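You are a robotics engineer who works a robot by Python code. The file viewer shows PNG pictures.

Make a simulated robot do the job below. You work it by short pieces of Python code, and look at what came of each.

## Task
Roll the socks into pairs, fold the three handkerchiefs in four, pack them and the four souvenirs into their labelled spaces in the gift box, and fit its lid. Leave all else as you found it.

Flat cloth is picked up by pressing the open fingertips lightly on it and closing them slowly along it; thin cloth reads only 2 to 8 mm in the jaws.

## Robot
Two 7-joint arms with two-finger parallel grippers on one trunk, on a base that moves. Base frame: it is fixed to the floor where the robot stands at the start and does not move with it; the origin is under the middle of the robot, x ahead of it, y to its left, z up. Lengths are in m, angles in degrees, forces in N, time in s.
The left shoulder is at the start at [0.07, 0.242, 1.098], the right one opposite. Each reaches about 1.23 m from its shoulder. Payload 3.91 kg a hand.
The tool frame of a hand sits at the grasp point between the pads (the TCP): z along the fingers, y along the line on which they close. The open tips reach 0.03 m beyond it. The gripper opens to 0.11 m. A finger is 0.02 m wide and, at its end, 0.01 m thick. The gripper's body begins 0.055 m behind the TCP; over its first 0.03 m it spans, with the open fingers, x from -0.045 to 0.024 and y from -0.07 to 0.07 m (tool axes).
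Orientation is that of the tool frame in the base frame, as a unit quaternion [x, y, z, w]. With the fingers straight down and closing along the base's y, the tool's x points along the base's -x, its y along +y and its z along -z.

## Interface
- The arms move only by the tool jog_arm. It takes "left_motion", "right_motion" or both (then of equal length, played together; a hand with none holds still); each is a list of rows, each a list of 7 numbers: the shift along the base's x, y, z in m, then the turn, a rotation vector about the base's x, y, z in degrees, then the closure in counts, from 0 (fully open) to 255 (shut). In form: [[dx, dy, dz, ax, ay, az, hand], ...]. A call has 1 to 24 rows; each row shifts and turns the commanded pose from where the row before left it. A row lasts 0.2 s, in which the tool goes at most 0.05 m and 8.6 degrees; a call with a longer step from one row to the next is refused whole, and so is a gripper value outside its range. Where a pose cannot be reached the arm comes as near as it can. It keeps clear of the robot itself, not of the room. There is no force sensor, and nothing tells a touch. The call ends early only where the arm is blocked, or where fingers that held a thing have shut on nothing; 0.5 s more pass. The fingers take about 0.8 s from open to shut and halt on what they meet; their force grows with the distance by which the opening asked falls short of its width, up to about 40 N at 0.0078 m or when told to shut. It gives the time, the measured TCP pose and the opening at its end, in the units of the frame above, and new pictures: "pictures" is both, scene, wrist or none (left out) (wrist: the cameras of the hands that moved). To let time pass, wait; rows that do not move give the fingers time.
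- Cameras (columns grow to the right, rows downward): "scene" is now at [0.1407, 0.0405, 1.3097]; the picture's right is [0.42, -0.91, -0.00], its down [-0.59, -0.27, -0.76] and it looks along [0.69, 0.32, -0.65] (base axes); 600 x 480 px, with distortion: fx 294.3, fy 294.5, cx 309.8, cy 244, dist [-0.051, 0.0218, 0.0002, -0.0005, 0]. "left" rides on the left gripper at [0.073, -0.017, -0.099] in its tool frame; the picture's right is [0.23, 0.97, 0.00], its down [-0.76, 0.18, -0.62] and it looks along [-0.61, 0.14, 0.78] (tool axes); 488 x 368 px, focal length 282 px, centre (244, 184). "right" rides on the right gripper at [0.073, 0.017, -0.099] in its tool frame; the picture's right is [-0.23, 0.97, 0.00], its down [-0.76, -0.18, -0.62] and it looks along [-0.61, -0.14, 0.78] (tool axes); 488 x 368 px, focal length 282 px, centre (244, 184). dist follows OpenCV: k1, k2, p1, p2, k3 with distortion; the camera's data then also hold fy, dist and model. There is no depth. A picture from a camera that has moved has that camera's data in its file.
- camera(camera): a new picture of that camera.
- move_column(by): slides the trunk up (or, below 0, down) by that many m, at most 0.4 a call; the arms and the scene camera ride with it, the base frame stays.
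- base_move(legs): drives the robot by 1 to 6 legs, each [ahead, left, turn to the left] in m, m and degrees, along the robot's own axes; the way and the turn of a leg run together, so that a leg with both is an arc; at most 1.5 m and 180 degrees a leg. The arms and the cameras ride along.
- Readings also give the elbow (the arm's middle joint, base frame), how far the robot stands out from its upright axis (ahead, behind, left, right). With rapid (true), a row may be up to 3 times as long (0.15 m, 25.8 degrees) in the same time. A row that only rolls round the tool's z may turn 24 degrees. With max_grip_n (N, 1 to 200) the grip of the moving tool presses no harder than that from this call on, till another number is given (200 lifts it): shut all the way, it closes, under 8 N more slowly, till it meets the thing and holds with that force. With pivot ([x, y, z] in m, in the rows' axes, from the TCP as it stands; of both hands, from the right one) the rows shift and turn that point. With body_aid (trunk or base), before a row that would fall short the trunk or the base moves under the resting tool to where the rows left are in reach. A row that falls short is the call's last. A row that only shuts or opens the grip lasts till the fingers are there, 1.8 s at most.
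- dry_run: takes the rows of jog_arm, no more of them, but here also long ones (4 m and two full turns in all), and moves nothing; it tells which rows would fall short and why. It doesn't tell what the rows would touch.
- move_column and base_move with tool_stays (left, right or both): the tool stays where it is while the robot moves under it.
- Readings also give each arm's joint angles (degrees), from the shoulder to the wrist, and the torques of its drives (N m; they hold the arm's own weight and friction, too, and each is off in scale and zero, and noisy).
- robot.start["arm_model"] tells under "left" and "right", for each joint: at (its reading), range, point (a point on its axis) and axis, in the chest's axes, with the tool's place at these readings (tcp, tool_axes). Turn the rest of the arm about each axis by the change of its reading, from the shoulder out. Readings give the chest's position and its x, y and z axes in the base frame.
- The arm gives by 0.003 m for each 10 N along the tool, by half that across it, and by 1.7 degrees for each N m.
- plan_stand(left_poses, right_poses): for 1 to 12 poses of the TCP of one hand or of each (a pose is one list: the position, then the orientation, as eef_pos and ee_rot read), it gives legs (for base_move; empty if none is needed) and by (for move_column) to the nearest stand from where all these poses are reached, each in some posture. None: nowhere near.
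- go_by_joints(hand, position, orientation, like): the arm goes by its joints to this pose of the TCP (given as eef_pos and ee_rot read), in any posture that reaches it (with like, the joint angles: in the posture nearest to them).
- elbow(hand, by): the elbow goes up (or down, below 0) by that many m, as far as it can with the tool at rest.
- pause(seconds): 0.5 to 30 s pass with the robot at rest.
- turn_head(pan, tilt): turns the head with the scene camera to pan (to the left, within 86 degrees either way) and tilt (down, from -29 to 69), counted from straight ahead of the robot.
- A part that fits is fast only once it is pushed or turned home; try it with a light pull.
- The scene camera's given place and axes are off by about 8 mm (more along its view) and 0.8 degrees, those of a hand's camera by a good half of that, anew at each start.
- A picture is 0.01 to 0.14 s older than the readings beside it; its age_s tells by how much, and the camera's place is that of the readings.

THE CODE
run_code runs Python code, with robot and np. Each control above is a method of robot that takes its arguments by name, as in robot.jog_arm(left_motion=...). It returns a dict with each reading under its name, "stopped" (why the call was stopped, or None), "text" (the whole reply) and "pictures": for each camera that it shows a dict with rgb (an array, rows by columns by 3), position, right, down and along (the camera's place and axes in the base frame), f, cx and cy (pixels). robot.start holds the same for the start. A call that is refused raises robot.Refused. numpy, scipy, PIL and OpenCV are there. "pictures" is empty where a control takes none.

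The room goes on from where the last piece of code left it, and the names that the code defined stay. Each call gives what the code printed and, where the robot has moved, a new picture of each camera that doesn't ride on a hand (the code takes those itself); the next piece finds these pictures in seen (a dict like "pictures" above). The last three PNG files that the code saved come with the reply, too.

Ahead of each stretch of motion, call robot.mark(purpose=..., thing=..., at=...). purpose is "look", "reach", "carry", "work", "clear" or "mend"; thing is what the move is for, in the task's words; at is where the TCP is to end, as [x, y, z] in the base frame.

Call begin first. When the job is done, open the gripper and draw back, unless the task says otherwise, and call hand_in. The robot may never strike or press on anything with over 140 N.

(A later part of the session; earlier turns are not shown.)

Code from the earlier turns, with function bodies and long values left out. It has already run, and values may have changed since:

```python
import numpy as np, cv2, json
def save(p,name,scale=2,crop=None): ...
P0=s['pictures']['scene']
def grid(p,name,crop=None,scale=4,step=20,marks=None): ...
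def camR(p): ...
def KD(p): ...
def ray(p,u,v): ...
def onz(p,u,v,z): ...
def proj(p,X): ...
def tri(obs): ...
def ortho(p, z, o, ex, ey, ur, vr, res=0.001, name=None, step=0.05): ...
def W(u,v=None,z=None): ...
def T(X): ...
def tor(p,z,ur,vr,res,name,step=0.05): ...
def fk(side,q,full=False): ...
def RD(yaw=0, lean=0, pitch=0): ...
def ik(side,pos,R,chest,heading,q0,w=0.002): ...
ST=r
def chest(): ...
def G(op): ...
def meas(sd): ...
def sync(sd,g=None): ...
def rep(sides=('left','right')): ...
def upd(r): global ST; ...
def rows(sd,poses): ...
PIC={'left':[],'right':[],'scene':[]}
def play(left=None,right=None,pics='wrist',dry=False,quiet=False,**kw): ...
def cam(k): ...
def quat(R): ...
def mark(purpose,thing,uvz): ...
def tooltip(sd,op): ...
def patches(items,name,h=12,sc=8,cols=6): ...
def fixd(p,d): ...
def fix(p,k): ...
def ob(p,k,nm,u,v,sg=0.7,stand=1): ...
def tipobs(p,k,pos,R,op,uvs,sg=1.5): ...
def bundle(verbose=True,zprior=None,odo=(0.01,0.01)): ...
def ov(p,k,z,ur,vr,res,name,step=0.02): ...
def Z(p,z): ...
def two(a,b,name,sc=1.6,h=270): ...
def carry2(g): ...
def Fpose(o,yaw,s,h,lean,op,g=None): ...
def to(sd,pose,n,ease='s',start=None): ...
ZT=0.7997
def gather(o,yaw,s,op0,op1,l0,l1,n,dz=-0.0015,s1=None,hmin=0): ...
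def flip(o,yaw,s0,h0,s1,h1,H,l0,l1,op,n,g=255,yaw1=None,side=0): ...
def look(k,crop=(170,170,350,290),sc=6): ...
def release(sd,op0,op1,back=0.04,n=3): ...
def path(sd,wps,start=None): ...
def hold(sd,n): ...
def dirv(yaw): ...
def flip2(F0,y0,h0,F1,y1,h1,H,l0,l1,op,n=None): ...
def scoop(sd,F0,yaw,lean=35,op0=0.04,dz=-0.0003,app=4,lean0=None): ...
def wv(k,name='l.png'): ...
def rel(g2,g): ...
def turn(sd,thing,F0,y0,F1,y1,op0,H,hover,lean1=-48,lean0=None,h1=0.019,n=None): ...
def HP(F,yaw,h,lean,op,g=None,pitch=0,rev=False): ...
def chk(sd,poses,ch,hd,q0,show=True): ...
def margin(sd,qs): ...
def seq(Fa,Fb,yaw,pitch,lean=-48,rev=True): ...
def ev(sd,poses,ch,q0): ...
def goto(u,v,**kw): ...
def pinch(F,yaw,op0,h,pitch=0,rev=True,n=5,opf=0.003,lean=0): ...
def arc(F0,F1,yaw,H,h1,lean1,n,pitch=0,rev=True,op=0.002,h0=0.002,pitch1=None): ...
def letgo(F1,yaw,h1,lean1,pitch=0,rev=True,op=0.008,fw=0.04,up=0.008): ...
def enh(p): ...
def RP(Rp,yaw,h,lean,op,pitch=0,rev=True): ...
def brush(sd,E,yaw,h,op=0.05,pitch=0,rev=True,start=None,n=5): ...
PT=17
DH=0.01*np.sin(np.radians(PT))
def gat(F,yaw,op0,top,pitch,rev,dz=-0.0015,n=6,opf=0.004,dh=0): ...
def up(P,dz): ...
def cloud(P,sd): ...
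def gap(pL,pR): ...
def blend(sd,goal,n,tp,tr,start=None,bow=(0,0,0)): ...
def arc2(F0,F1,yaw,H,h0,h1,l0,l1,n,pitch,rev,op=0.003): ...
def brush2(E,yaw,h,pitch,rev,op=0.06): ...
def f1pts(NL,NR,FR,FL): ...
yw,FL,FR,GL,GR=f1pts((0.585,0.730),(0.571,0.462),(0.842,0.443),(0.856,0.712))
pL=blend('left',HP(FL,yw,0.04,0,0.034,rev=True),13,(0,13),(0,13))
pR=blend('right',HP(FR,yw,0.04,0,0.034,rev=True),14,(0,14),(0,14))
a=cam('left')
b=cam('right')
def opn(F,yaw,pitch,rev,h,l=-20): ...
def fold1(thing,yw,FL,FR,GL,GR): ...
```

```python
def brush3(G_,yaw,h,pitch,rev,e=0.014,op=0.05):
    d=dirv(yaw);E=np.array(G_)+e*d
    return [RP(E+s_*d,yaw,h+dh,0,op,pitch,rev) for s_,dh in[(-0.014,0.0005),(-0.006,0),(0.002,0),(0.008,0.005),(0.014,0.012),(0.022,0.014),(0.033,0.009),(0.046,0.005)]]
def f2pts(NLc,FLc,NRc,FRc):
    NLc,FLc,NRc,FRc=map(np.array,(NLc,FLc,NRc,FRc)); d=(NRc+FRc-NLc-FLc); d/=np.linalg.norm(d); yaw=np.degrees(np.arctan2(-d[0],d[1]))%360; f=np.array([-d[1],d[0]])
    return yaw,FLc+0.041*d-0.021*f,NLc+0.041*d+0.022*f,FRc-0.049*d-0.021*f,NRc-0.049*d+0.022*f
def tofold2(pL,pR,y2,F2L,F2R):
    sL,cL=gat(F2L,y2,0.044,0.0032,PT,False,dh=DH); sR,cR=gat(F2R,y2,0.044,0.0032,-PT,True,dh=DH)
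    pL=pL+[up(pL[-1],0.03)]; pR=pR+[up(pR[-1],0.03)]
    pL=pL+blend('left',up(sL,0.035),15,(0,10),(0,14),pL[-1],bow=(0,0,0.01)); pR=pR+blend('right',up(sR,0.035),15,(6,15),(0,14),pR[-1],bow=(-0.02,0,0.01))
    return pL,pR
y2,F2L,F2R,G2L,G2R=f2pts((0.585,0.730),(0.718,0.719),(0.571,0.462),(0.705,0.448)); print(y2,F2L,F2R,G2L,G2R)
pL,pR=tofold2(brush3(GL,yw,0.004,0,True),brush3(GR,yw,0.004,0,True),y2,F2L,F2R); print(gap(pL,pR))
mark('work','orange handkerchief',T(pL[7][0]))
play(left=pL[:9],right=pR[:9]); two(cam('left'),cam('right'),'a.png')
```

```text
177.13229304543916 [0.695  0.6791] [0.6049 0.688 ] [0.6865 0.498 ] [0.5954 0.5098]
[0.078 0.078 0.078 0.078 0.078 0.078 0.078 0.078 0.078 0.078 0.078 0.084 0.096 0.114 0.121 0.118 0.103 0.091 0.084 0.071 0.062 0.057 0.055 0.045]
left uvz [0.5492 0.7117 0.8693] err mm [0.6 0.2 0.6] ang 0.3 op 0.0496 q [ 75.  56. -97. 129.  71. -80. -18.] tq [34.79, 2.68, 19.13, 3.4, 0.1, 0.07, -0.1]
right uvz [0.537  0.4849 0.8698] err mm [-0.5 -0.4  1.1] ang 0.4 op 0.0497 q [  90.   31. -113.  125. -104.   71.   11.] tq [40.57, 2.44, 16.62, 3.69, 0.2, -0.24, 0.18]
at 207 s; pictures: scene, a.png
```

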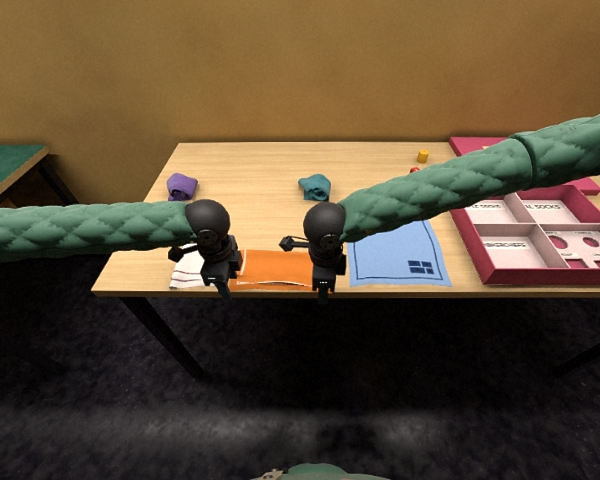

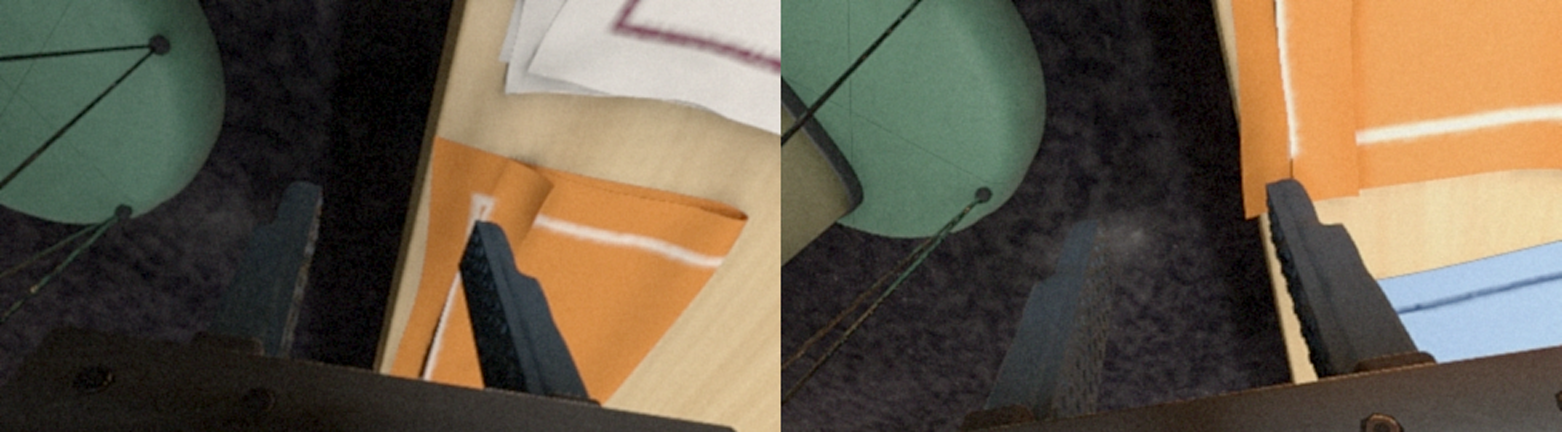

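```python
a=PIC['left'][-1];b=PIC['right'][-1]
ov(enh(a),'left',ZT+0.005,(0.55,0.75),(0.60,0.76),0.0003,'l.png');ov(enh(b),'right',ZT+0.005,(0.55,0.75),(0.42,0.58),0.0003,'r.png')
```

```text
at 207 s; pictures: l.png, r.png
```

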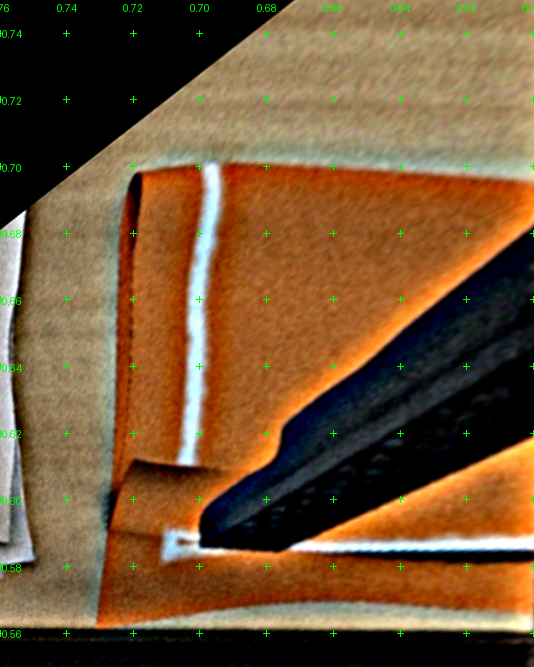

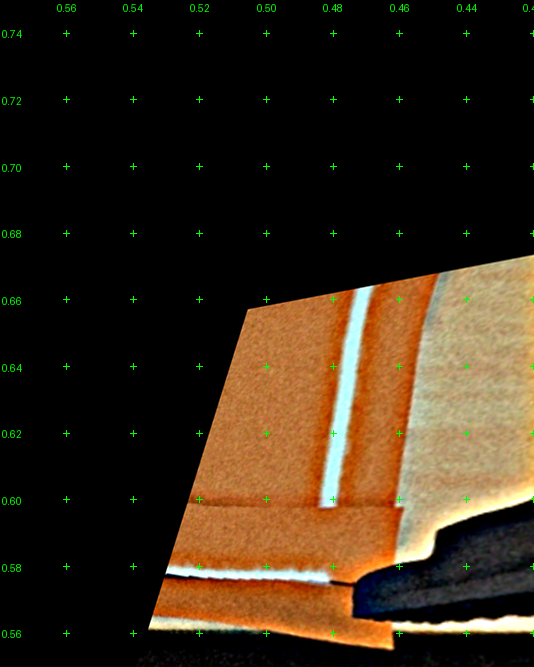

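```python
sync('left');sync('right')
def opn(F,yaw,pitch,rev,hlow,l=-20):
    # un-lean first, the lower (front) tip never below hlow
    F=np.array(F); d=dirv(yaw); out=[]
    for i,(ll,op) in enumerate([(l*0.62,0.008),(l*0.25,0.018),(0,0.034),(0,0.05)]):
        out.append(RP(F-d*(0.005+0.002*i),yaw,hlow+(op+0.01)*np.sin(np.radians(-ll)),ll,op,pitch,rev))
    return out
pL=brush('left',(0.610,0.700),yw,0.004,n=3);pR=brush('right',(0.598,0.487),yw,0.004,n=3)
mark('mend','orange handkerchief',T(pL[-1][0]))
play(left=pL+[up(pL[-1],0.03)],right=pR+[up(pR[-1],0.03)])
a=cam('left');b=cam('right');two(a,b,'a.png')
ov(enh(a),'left',ZT+0.003,(0.53,0.73),(0.60,0.76),0.0003,'l.png');ov(enh(b),'right',ZT+0.003,(0.53,0.73),(0.42,0.58),0.0003,'r.png')
```

```text
left uvz [0.5386 0.7046 0.8691] err mm [-0.6 -0.3  0.4] ang 0.4 op 0.0496 q [ 76.  56. -98. 131.  70. -81. -17.] tq [35.13, 2.66, 19.03, 3.66, 0.07, 0.0, -0.07]
right uvz [0.5276 0.4915 0.8682] err mm [ 0.5 -0.4 -0.5] ang 0.3 op 0.0497 q [  90.   30. -114.  126. -105.   71.   12.] tq [39.93, 2.19, 16.63, 4.54, 0.4, -0.28, 0.29]
at 210 s; pictures: scene, a.png, l.png, r.png
```

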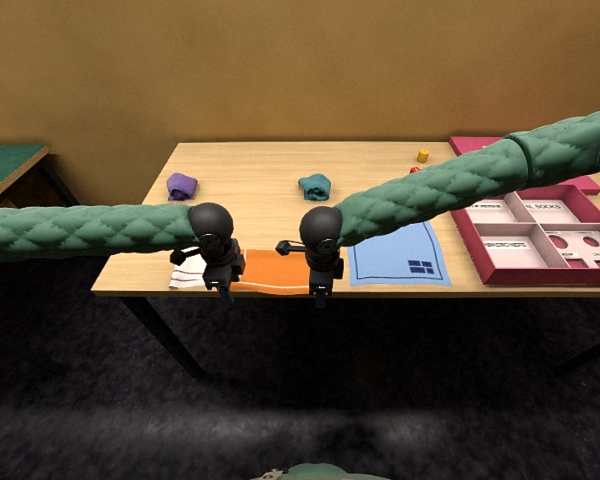

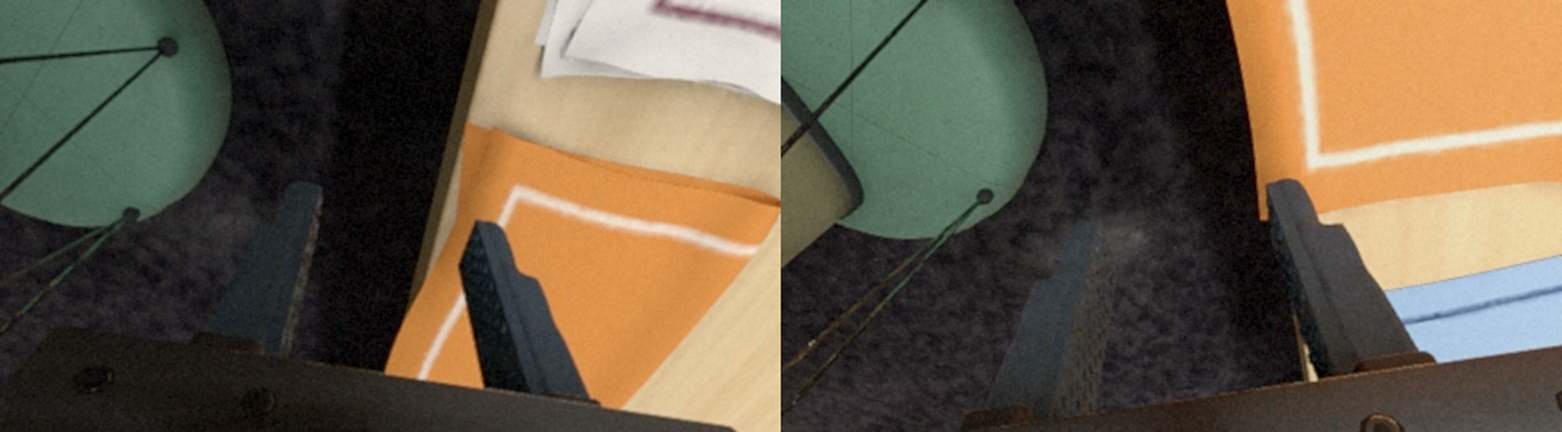

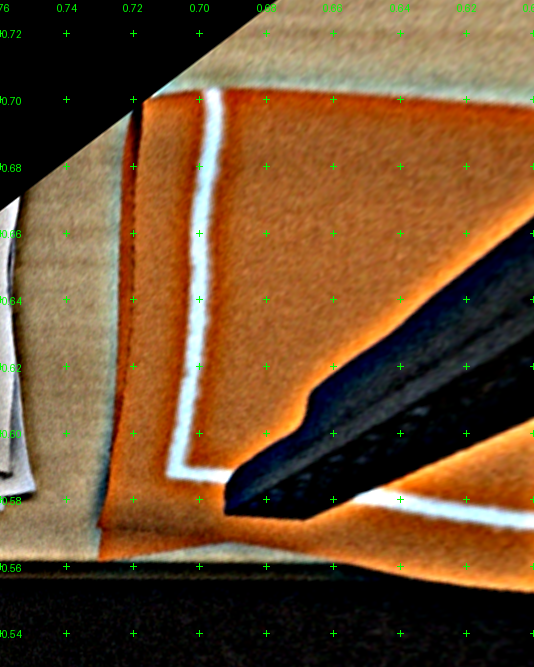

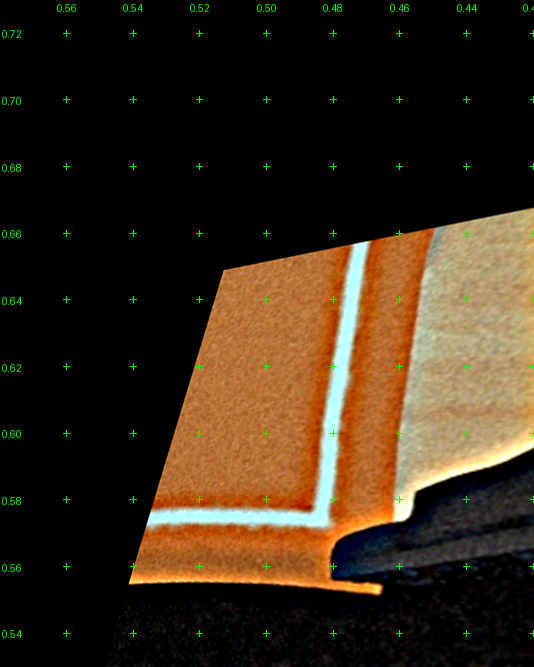

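```python
y2,F2L,F2R,G2L,G2R=f2pts((0.565,0.729),(0.701,0.722),(0.556,0.463),(0.689,0.447)); print(y2,F2L,F2R,G2L,G2R)
def approach2(thing,y2,F2L,F2R):
    sL,cL=gat(F2L,y2,0.044,0.0032,PT,False,dh=DH); sR,cR=gat(F2R,y2,0.044,0.0032,-PT,True,dh=DH)
    pL=blend('left',up(sL,0.035),15,(0,10),(0,14),bow=(0,0,0.01)); pR=blend('right',up(sR,0.035),15,(6,15),(0,14),bow=(-0.02,0,0.01))
    print(gap(pL,pR).min()); assert gap(pL,pR).min()>0.025
    mark('reach',thing,T(sL[0])); play(left=pL,right=pR); sync('left');sync('right')
    return cam('left'),cam('right')
a,b=approach2('orange handkerchief',y2,F2L,F2R)
ov(enh(a),'left',ZT+0.003,(0.54,0.73),(0.62,0.78),0.0003,'l.png');ov(enh(b),'right',ZT+0.003,(0.54,0.73),(0.62,0.78),0.0003,'r.png')
```

```text
177.77706543690425 [0.6784 0.6818] [0.5854 0.6872] [0.6699 0.4968] [0.5799 0.5111]
0.048
left uvz [0.6876 0.7049 0.866 ] err mm [-0.2 -0.4 -0.7] ang 0.4 op 0.0435 q [  79.   46.  -96.  104.   94.  -84. -125.] tq [45.0, 1.26, 22.62, 1.58, 0.28, -0.07, -0.07]
right uvz [0.5782 0.7113 0.8658] err mm [ 0.3  0.1 -0.9] ang 0.5 op 0.0437 q [  97.    0. -118.  108. -108.   70.  -64.] tq [44.75, 4.77, 16.98, 0.84, 0.06, -0.16, 0.26]
at 214 s; pictures: scene, l.png, r.png
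```

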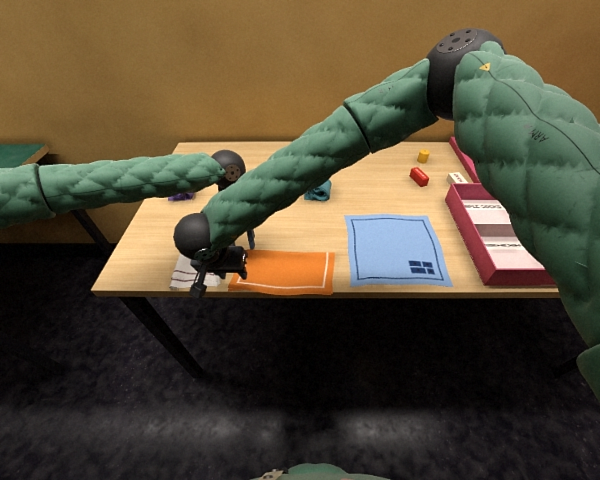

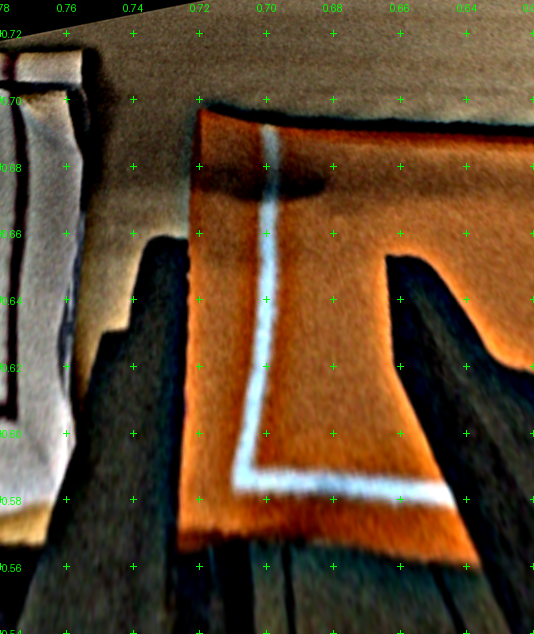

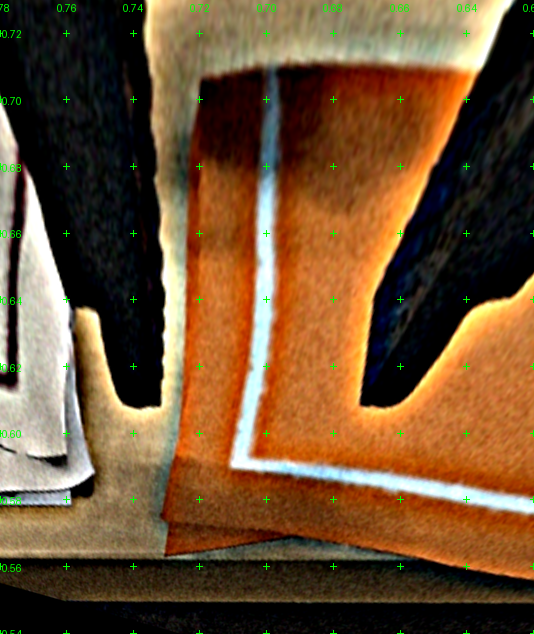

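```python
F2R=F2R+[0.001,0.002]
def fold2(thing,y2,F2L,F2R,G2L,G2R):
    sL,cL=gat(F2L,y2,0.044,0.0032,PT,False,dh=DH); sR,cR=gat(F2R,y2,0.044,0.0032,-PT,True,dh=DH)
    mark('reach',thing,T(sL[0]))
    play(left=to('left',sL,3,'o'),right=to('right',sR,3,'o'),pics=None)
    mark('work',thing,(*G2L,0.84))
    pL=arc2(F2L,G2L,y2,0.078,0.005,0.015,8,-20,13,PT,False,0.004); pR=arc2(F2R,G2R,y2,0.078,0.005,0.015,8,-20,13,-PT,True,0.004)
    play(left=cL+[cL[-1]]*2+pL[:3],right=cR+[cR[-1]]*2+pR[:3])
    two(cam('left'),cam('right'),'a.png')
    return pL[3:],pR[3:]
pL,pR=fold2('orange handkerchief',y2,F2L,F2R,G2L,G2R)
c=cam('scene'); ov(c,'scene',ZT+0.003,(0.53,0.75),(0.40,0.70),0.0004,'b.png')
```

```text
left uvz [0.688  0.7054 0.8332] err mm [0.3 0.1 1.5] ang 0.2 op 0.0435 q [  77.   46.  -97.  103.   92.  -83. -125.] tq [43.79, 1.17, 21.32, 2.07, 0.25, 0.11, -0.13]
right uvz [0.5793 0.7129 0.8329] err mm [ 0.4 -0.4  1.2] ang 0.5 op 0.0437 q [  95.   -1. -120.  106. -111.   70.  -63.] tq [40.92, 2.88, 15.78, 2.04, 0.55, -0.39, 0.16]
left uvz [0.6863 0.6685 0.88  ] err mm [-0.2  0.1  0.4] ang 0.4 op 0.0029 q [  80.   43.  -96.  104.   95.  -85. -122.] tq [46.58, 0.94, 22.89, 1.81, 0.21, -0.05, -0.11]
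right uvz [0.5779 0.6766 0.8796] err mm [ 0.7 -0.5  0. ] ang 0.4 op 0.0022 q [  98.    4. -119.  112. -109.   70.  -63.] tq [44.96, 4.24, 17.92, 0.16, 0.14, -0.06, 0.29]
at 219 s; pictures: scene, a.png, b.png
```

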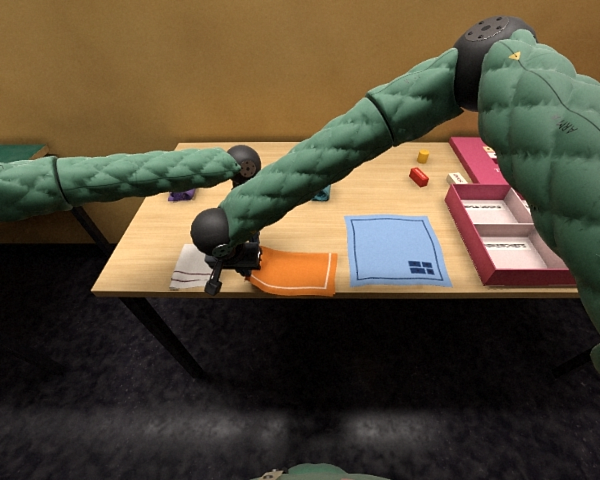

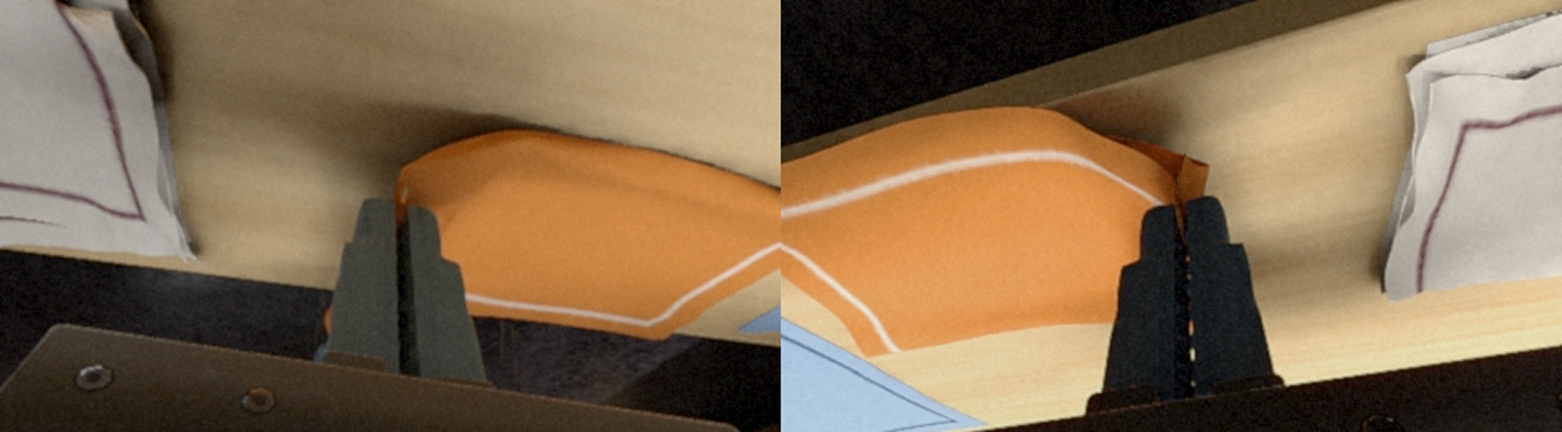

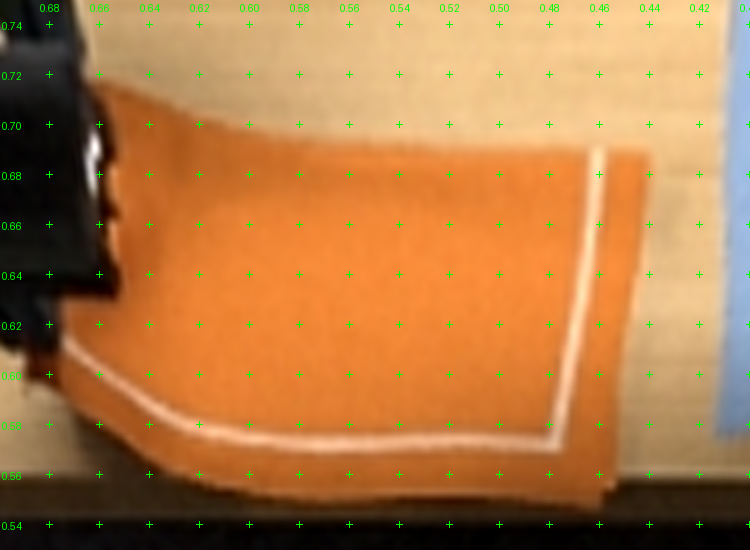

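```python
G2L=G2L+[-0.001,-0.007];G2R=G2R+[-0.002,-0.007]
def finish2(y2,F2L,F2R,G2L,G2R):
    pL=arc2(F2L,G2L,y2,0.078,0.005,0.015,8,-20,13,PT,False,0.004)[3:]+opn(G2L,y2,PT,False,0.012); pR=arc2(F2R,G2R,y2,0.078,0.005,0.015,8,-20,13,-PT,True,0.004)[3:]+opn(G2R,y2,-PT,True,0.012)
    r=play(left=pL,right=pR,dry=True)
    if 'every row' not in r['text']: return
    play(left=pL,right=pR); a=cam('left');b=cam('right');two(a,b,'a.png'); return a,b
a,b=finish2(y2,F2L,F2R,G2L,G2R)
ov(enh(b),'right',ZT+0.008,(0.53,0.73),(0.41,0.61),0.0003,'l.png'); print(G2L,G2R)
```

```text
every row is in reach
left uvz [0.6771 0.4745 0.8408] err mm [-0.1 -1.   0.4] ang 0.4 op 0.0498 q [  77.   24.  -97.   97.   92.  -85. -110.] tq [51.49, -1.11, 22.47, 2.41, 0.33, -0.03, -0.07]
right uvz [0.5694 0.4905 0.8402] err mm [ 0.8 -0.  -0.2] ang 0.6 op 0.0496 q [  97.   24. -126.  125. -124.   65.  -65.] tq [41.43, 1.34, 16.04, 3.9, 0.24, -0.08, 0.3]
[0.6689 0.4898] [0.5779 0.5041]
at 223 s; pictures: scene, a.png, l.png
```

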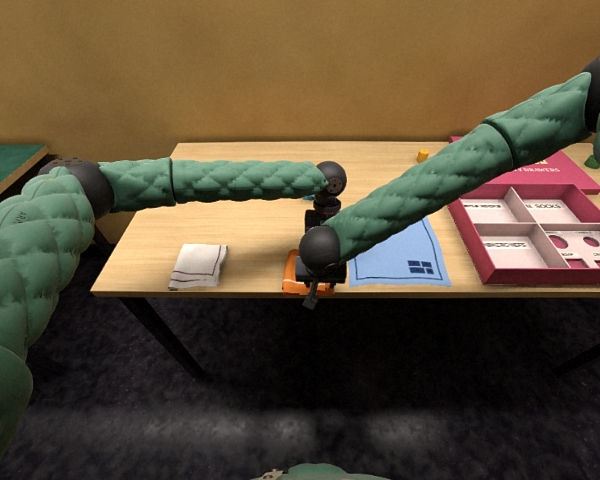

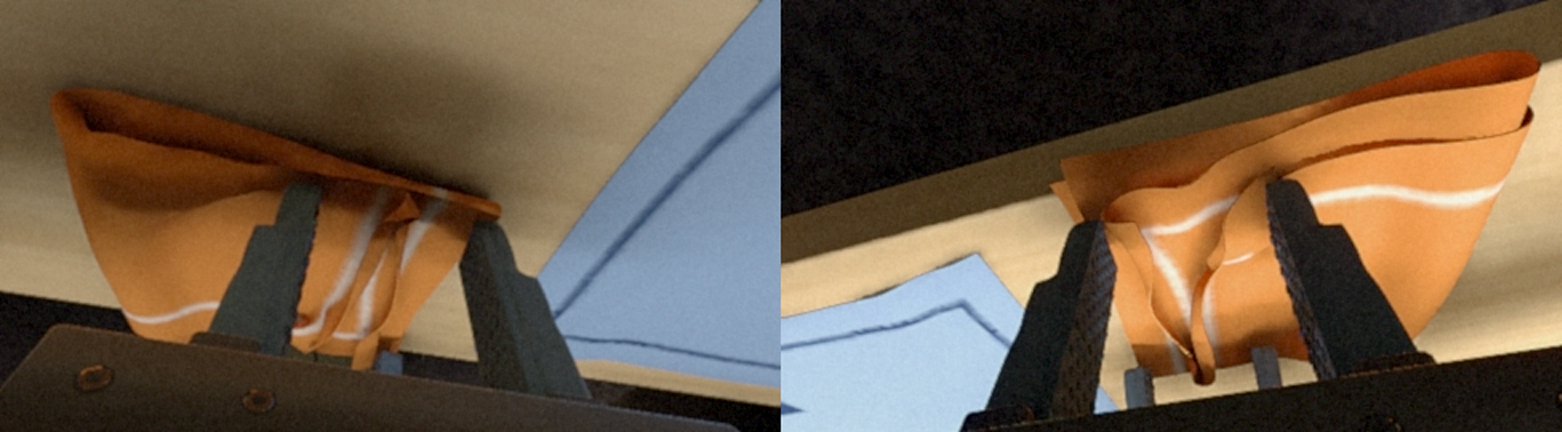

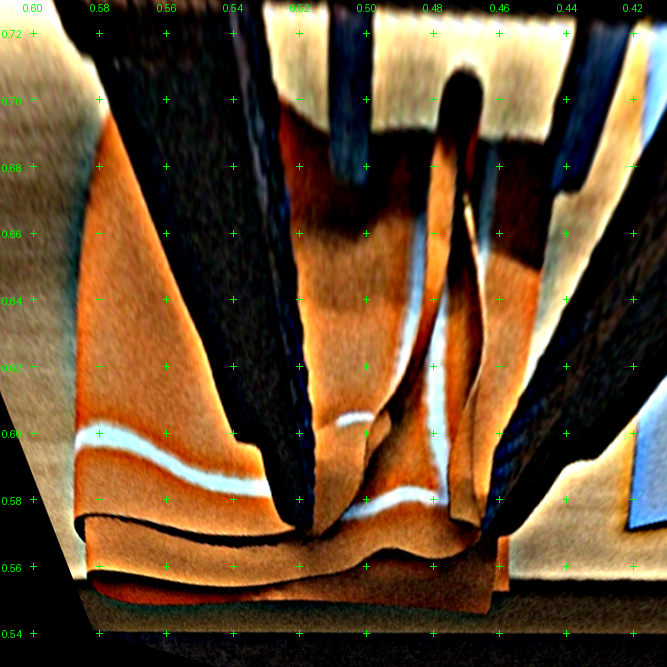

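```python
def brush4(E,yaw,h,pitch,rev,op=0.05):
    d=dirv(yaw);E=np.array(E)
    return [RP(E+s_*d,yaw,h+dh,0,op,pitch,rev) for s_,dh in[(-0.005,0),(0.003,0),(0.009,0.005),(0.016,0.011),(0.025,0.013),(0.037,0.009),(0.051,0.004),(0.062,0.012)]]
def brushout(thing,EL,ER,y2):
    pL=brush4(EL,y2,0.011,PT,False);pR=brush4(ER,y2,0.011,-PT,True)
    mark('work',thing,T(pL[-1][0]))
    pL+=to('left',(pL[-1][0]+W(0.03,0.02,0.055),pL[-1][1],pL[-1][2]),3,'l',pL[-1]);pR+=to('right',(pR[-1][0]+W(0.0,0.015,0.055),pR[-1][1],pR[-1][2]),3,'l',pR[-1])
    play(left=pL,right=pR)
    a=cam('left');b=cam('right');two(a,b,'a.png'); return a,b
a,b=brushout('orange handkerchief',(0.665,0.487),(0.582,0.505),y2)
ov(enh(b),'right',ZT+0.007,(0.53,0.73),(0.41,0.61),0.0003,'l.png')
```

```text
left uvz [0.7006 0.4198 0.9066] err mm [0.2 0.1 0.2] ang 0.4 op 0.0498 q [  81.   19.  -94.   93.   96.  -89. -109.] tq [52.38, -1.37, 22.66, 1.69, 0.2, 0.04, -0.11]
right uvz [0.5703 0.434  0.906 ] err mm [ 0.5  0.6 -0.4] ang 0.3 op 0.0496 q [ 102.   33. -124.  131. -119.   67.  -72.] tq [38.86, 0.22, 15.31, 2.93, 0.05, -0.06, 0.31]
at 226 s; pictures: scene, a.png, l.png
```

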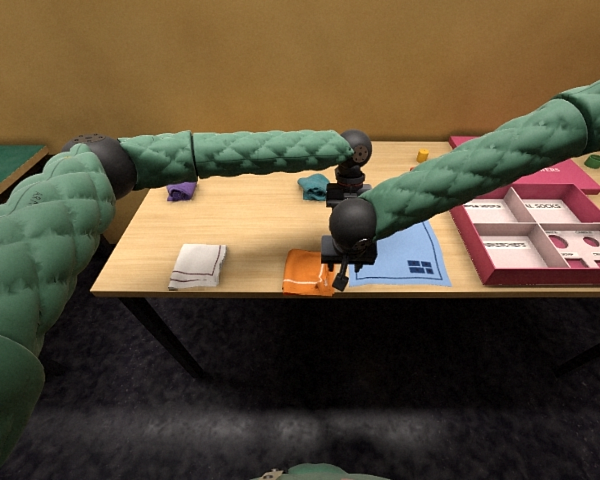

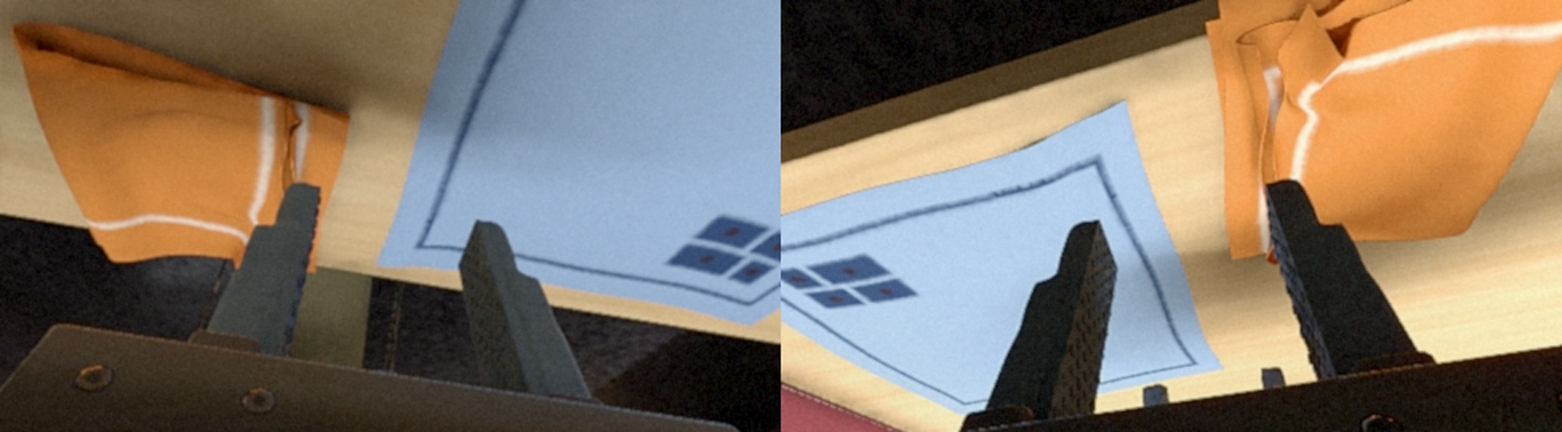

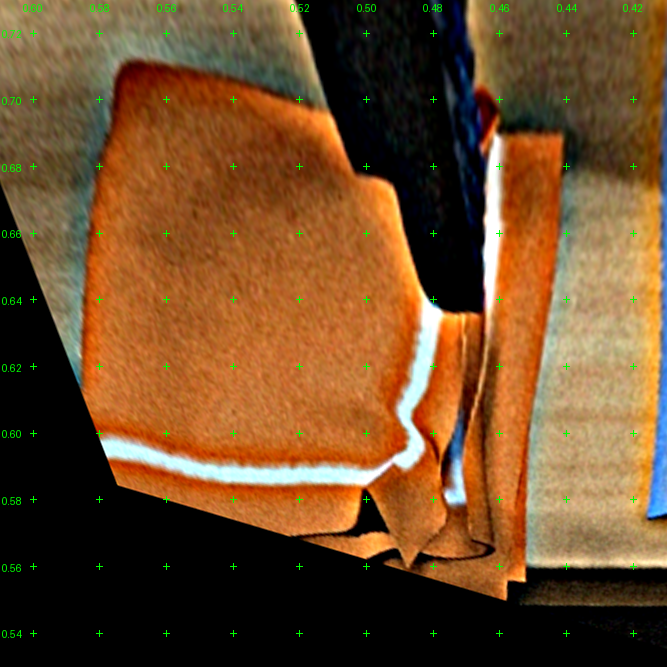

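```python
grid(enh(a),'l.png',(0,0,250,200),5,0); grid(enh(b),'r.png',(240,0,488,200),5,0)
c=cam('scene'); grid(c,'b.png',(270,235,350,305),12,0)
```

```text
at 226 s; pictures: l.png, r.png, b.png
```

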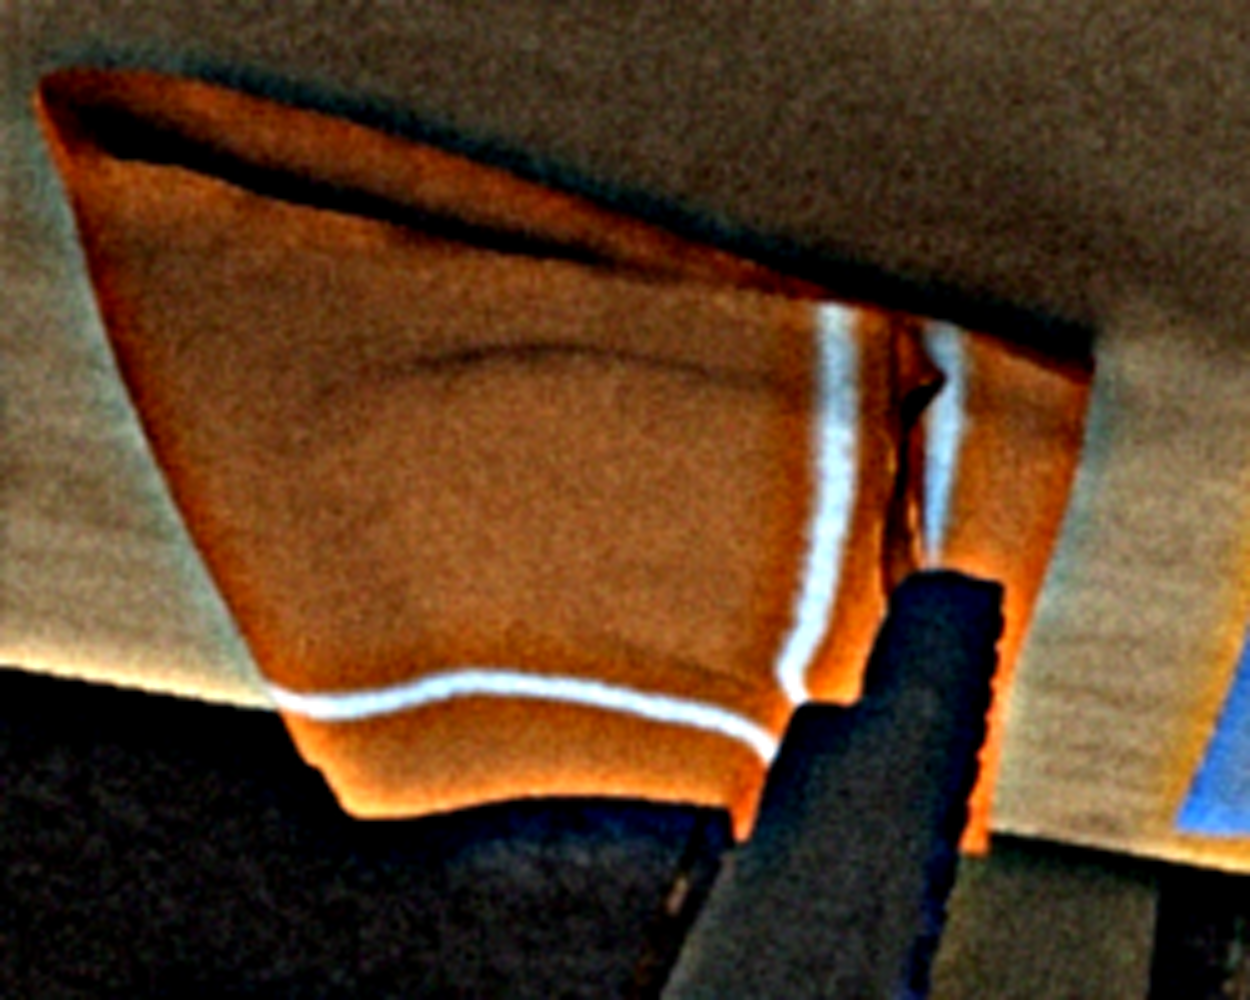

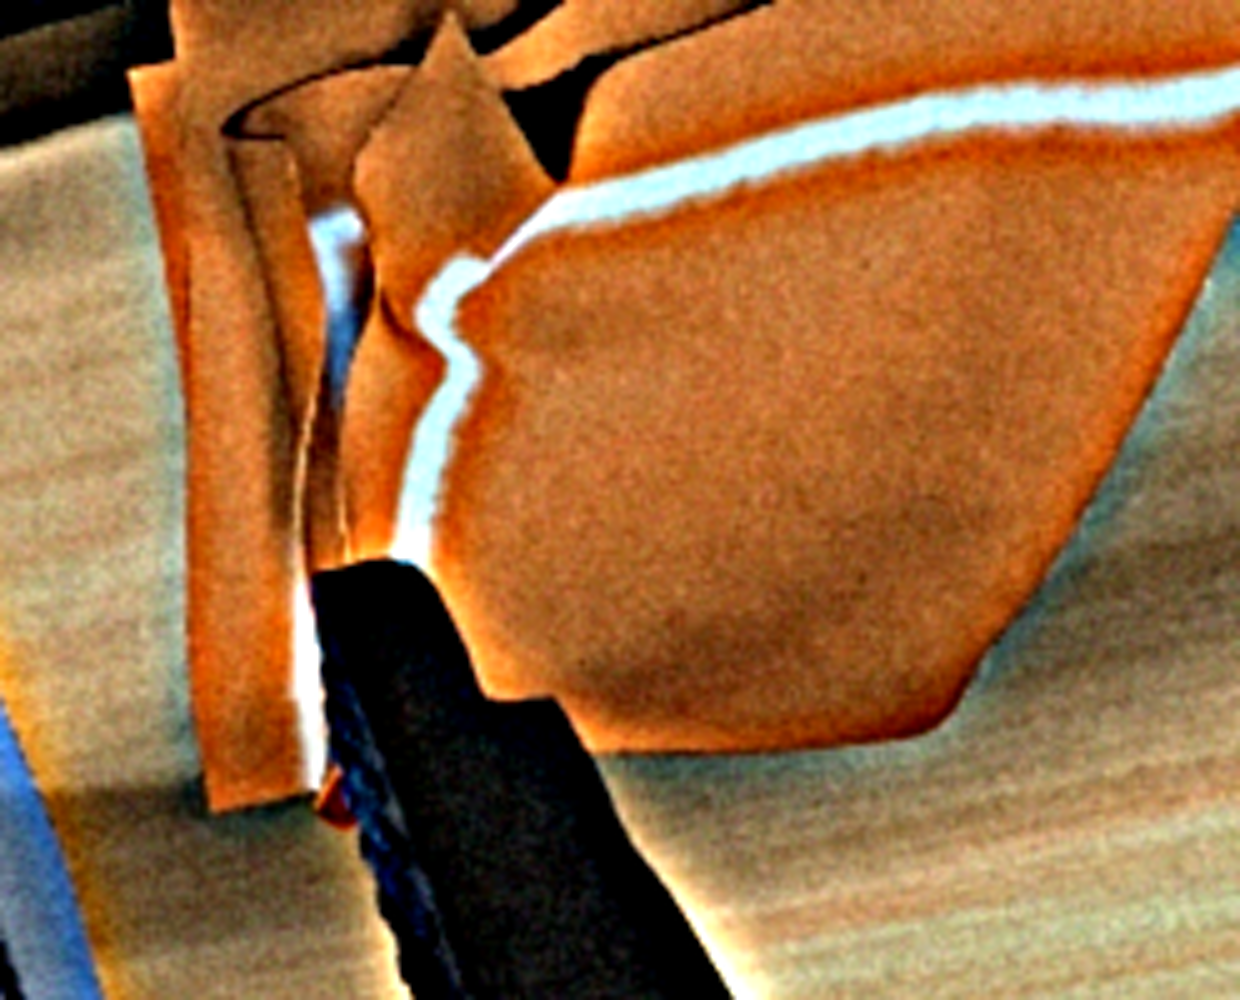

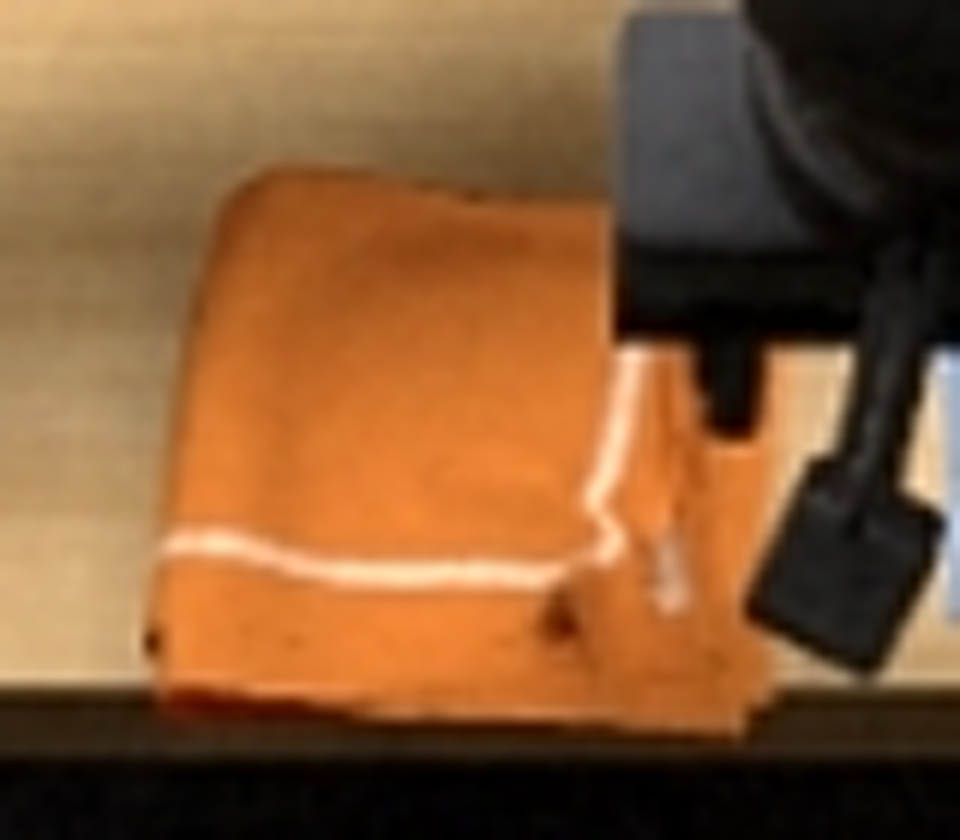

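```python
sync('left');sync('right')
def stroke(sd,E,yaw,h,pitch,rev,L=0.062,op=0.05,n=3):
    d=dirv(yaw);E=np.array(E)
    pa=to(sd,RP(E-0.003*d,yaw,h+0.03,0,op,pitch,rev),n,'l'); pa+=[RP(E-0.002*d,yaw,h+0.012,0,op,pitch,rev)]
    pa+=[RP(E+L*i/6*d,yaw,h,0,op,pitch,rev) for i in range(7)]
    return pa+[RP(E+(L+0.008)*d,yaw,h+0.02,0,op,pitch,rev)]
pL=stroke('left',(0.664,0.494),y2,0.0105,PT,False);pR=stroke('right',(0.580,0.506),y2,0.010,-PT,True)
pL+=to('left',(pL[-1][0]+W(0.03,0.02,0.05),pL[-1][1],pL[-1][2]),2,'l',pL[-1]);pR+=to('right',(pR[-1][0]+W(0.0,0.015,0.05),pR[-1][1],pR[-1][2]),2,'l',pR[-1])
mark('mend','orange handkerchief',T(pL[-3][0]))
play(left=pL,right=pR)
a=cam('left');b=cam('right');two(a,b,'a.png')
ov(enh(b),'right',ZT+0.007,(0.53,0.73),(0.41,0.61),0.0003,'l.png')
```

```text
left uvz [0.699  0.4191 0.909 ] err mm [-0.1  0.4  0.1] ang 0.2 op 0.0498 q [  81.   19.  -94.   93.   96.  -89. -109.] tq [52.96, -1.99, 23.24, 1.26, 0.24, -0.06, -0.06]
right uvz [0.5681 0.4262 0.9092] err mm [ 0.6 -0.2  0.8] ang 0.3 op 0.0496 q [ 103.   34. -124.  132. -119.   67.  -72.] tq [39.49, 0.81, 15.12, 2.88, 0.19, -0.16, 0.3]
at 229 s; pictures: scene, a.png, l.png
```

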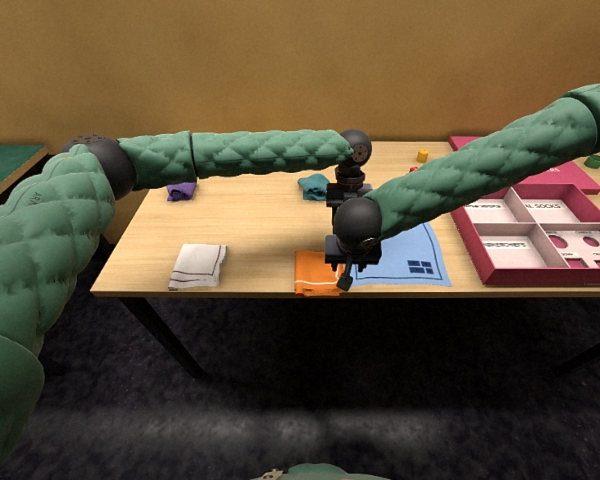

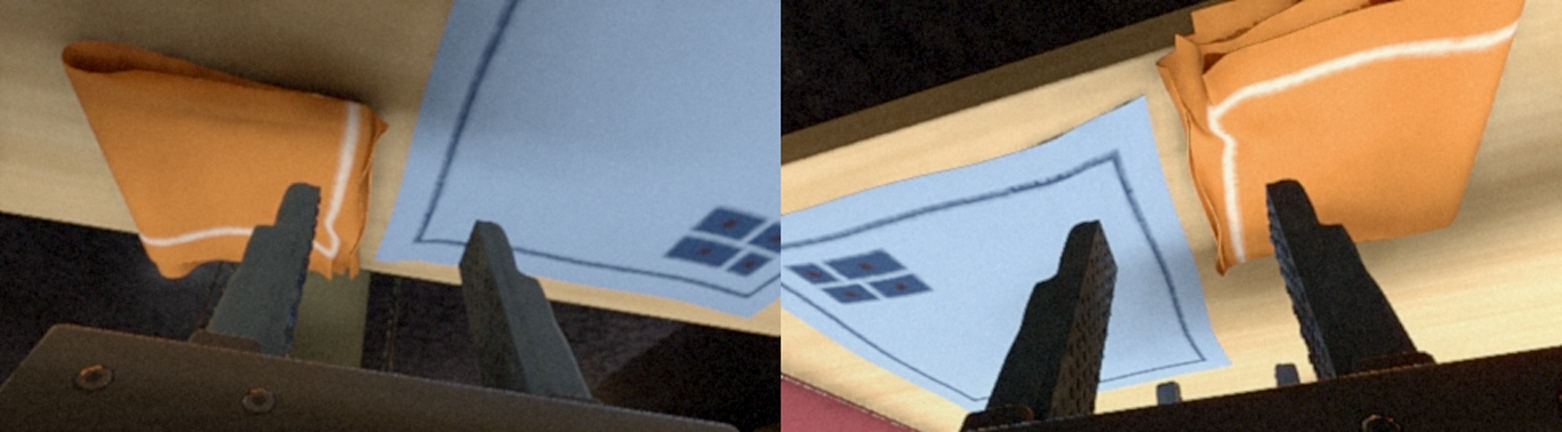

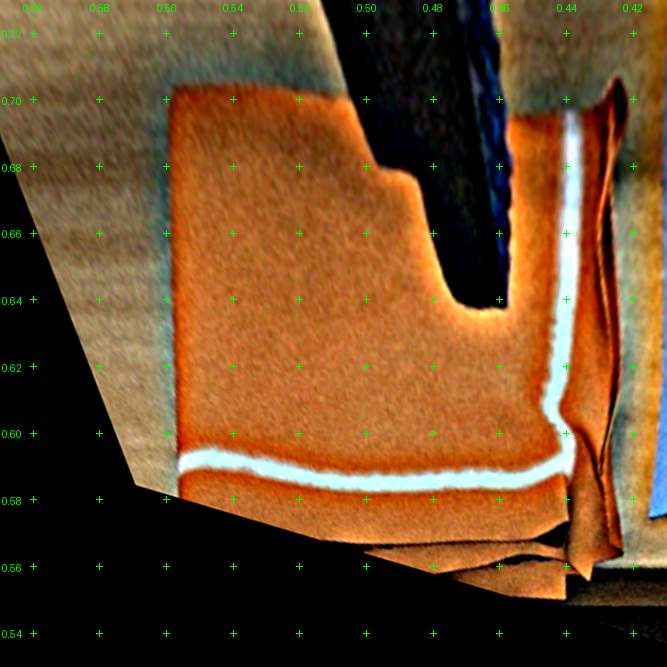

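```python
c=cam('scene'); P4=c
grid(c,'a.png',(400,125,600,300),6,10)
```

```text
at 229 s; pictures: a.png
```

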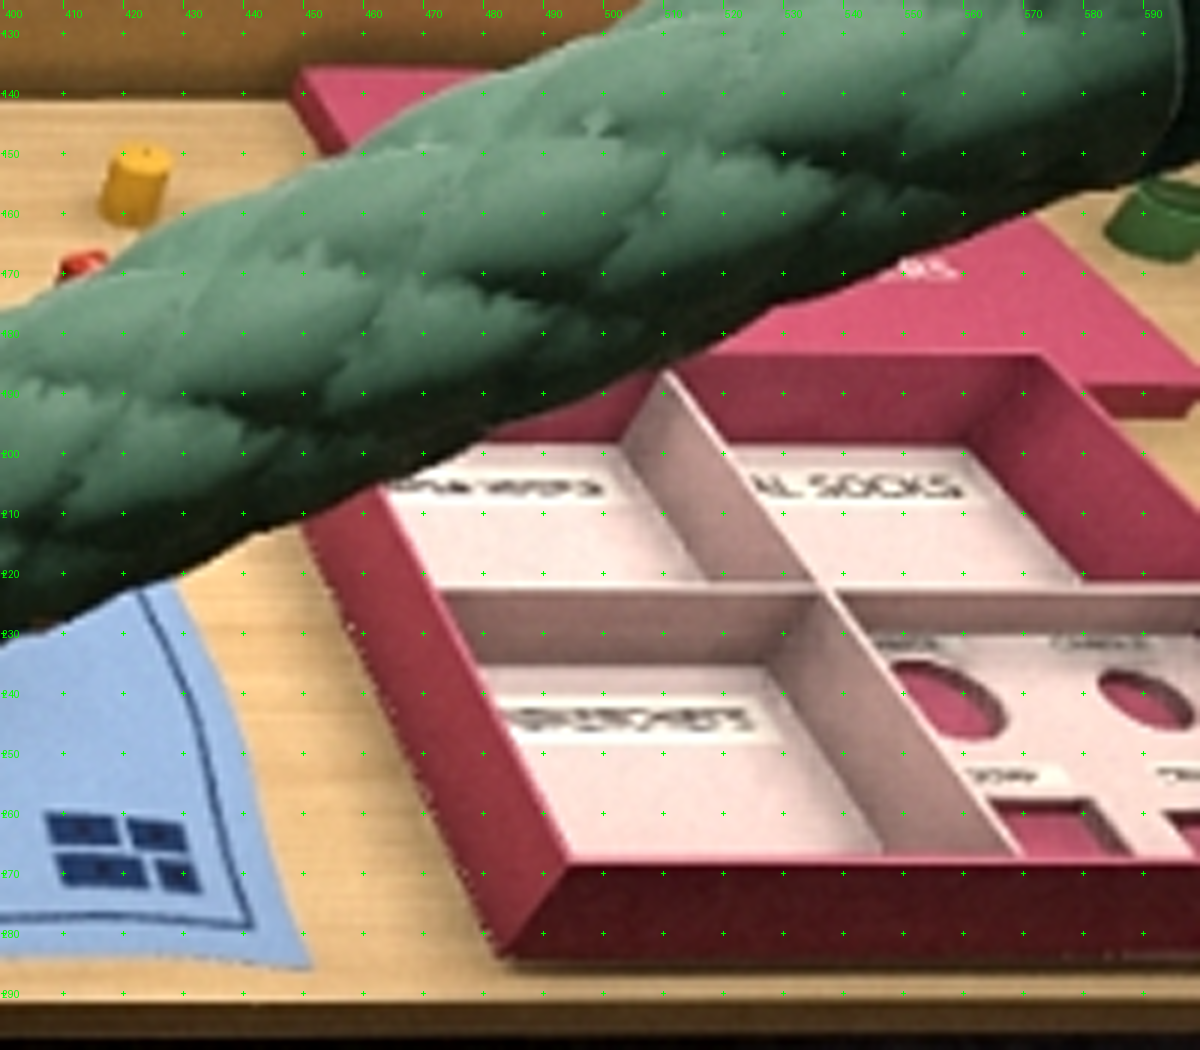

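```python
f0=fix(P0,'scene');f4=fix(P4,'scene')
for nm,a_,b_ in [('NL top',(313,271.3),(494,268.3)),('NL bot',(313.5,293.3),(483,284.3)),('FR top',(471,198.5),(573,183.3)),('cross',(404,232.5),(537,222.7)),('floor FR',(463.5,217),(560.5,199)),('lid FL top',(371.3,152.3),(449.5,135.7))]:
    X,e=tri([(f0,*a_),(f4,*b_)]); print(nm,T(X),e)
print(T(onz(f4,483,284.3,ZT)),T(onz(f0,313.5,293.3,ZT)),T(onz(f0,506.5,312,ZT)))
```

```text
NL top [0.5805 0.0614 0.8682] [0.0, 0.0]
NL bot [0.579  0.0602 0.8008] [0.0002, 0.0002]
FR top [ 0.925  -0.3478  0.8677] [0.0004, 0.0004]
cross [ 0.7523 -0.1432  0.8572] [0.0003, 0.0003]
floor FR [ 0.9238 -0.3464  0.8037] [0.0002, 0.0002]
lid FL top [ 1.3185 -0.0797  0.8247] [0.0002, 0.0002]
[0.5799 0.0593 0.7997] [0.5797 0.0603 0.7997] [ 0.5793 -0.3504  0.7997]
at 229 s; pictures: none, as the robot has not moved
```

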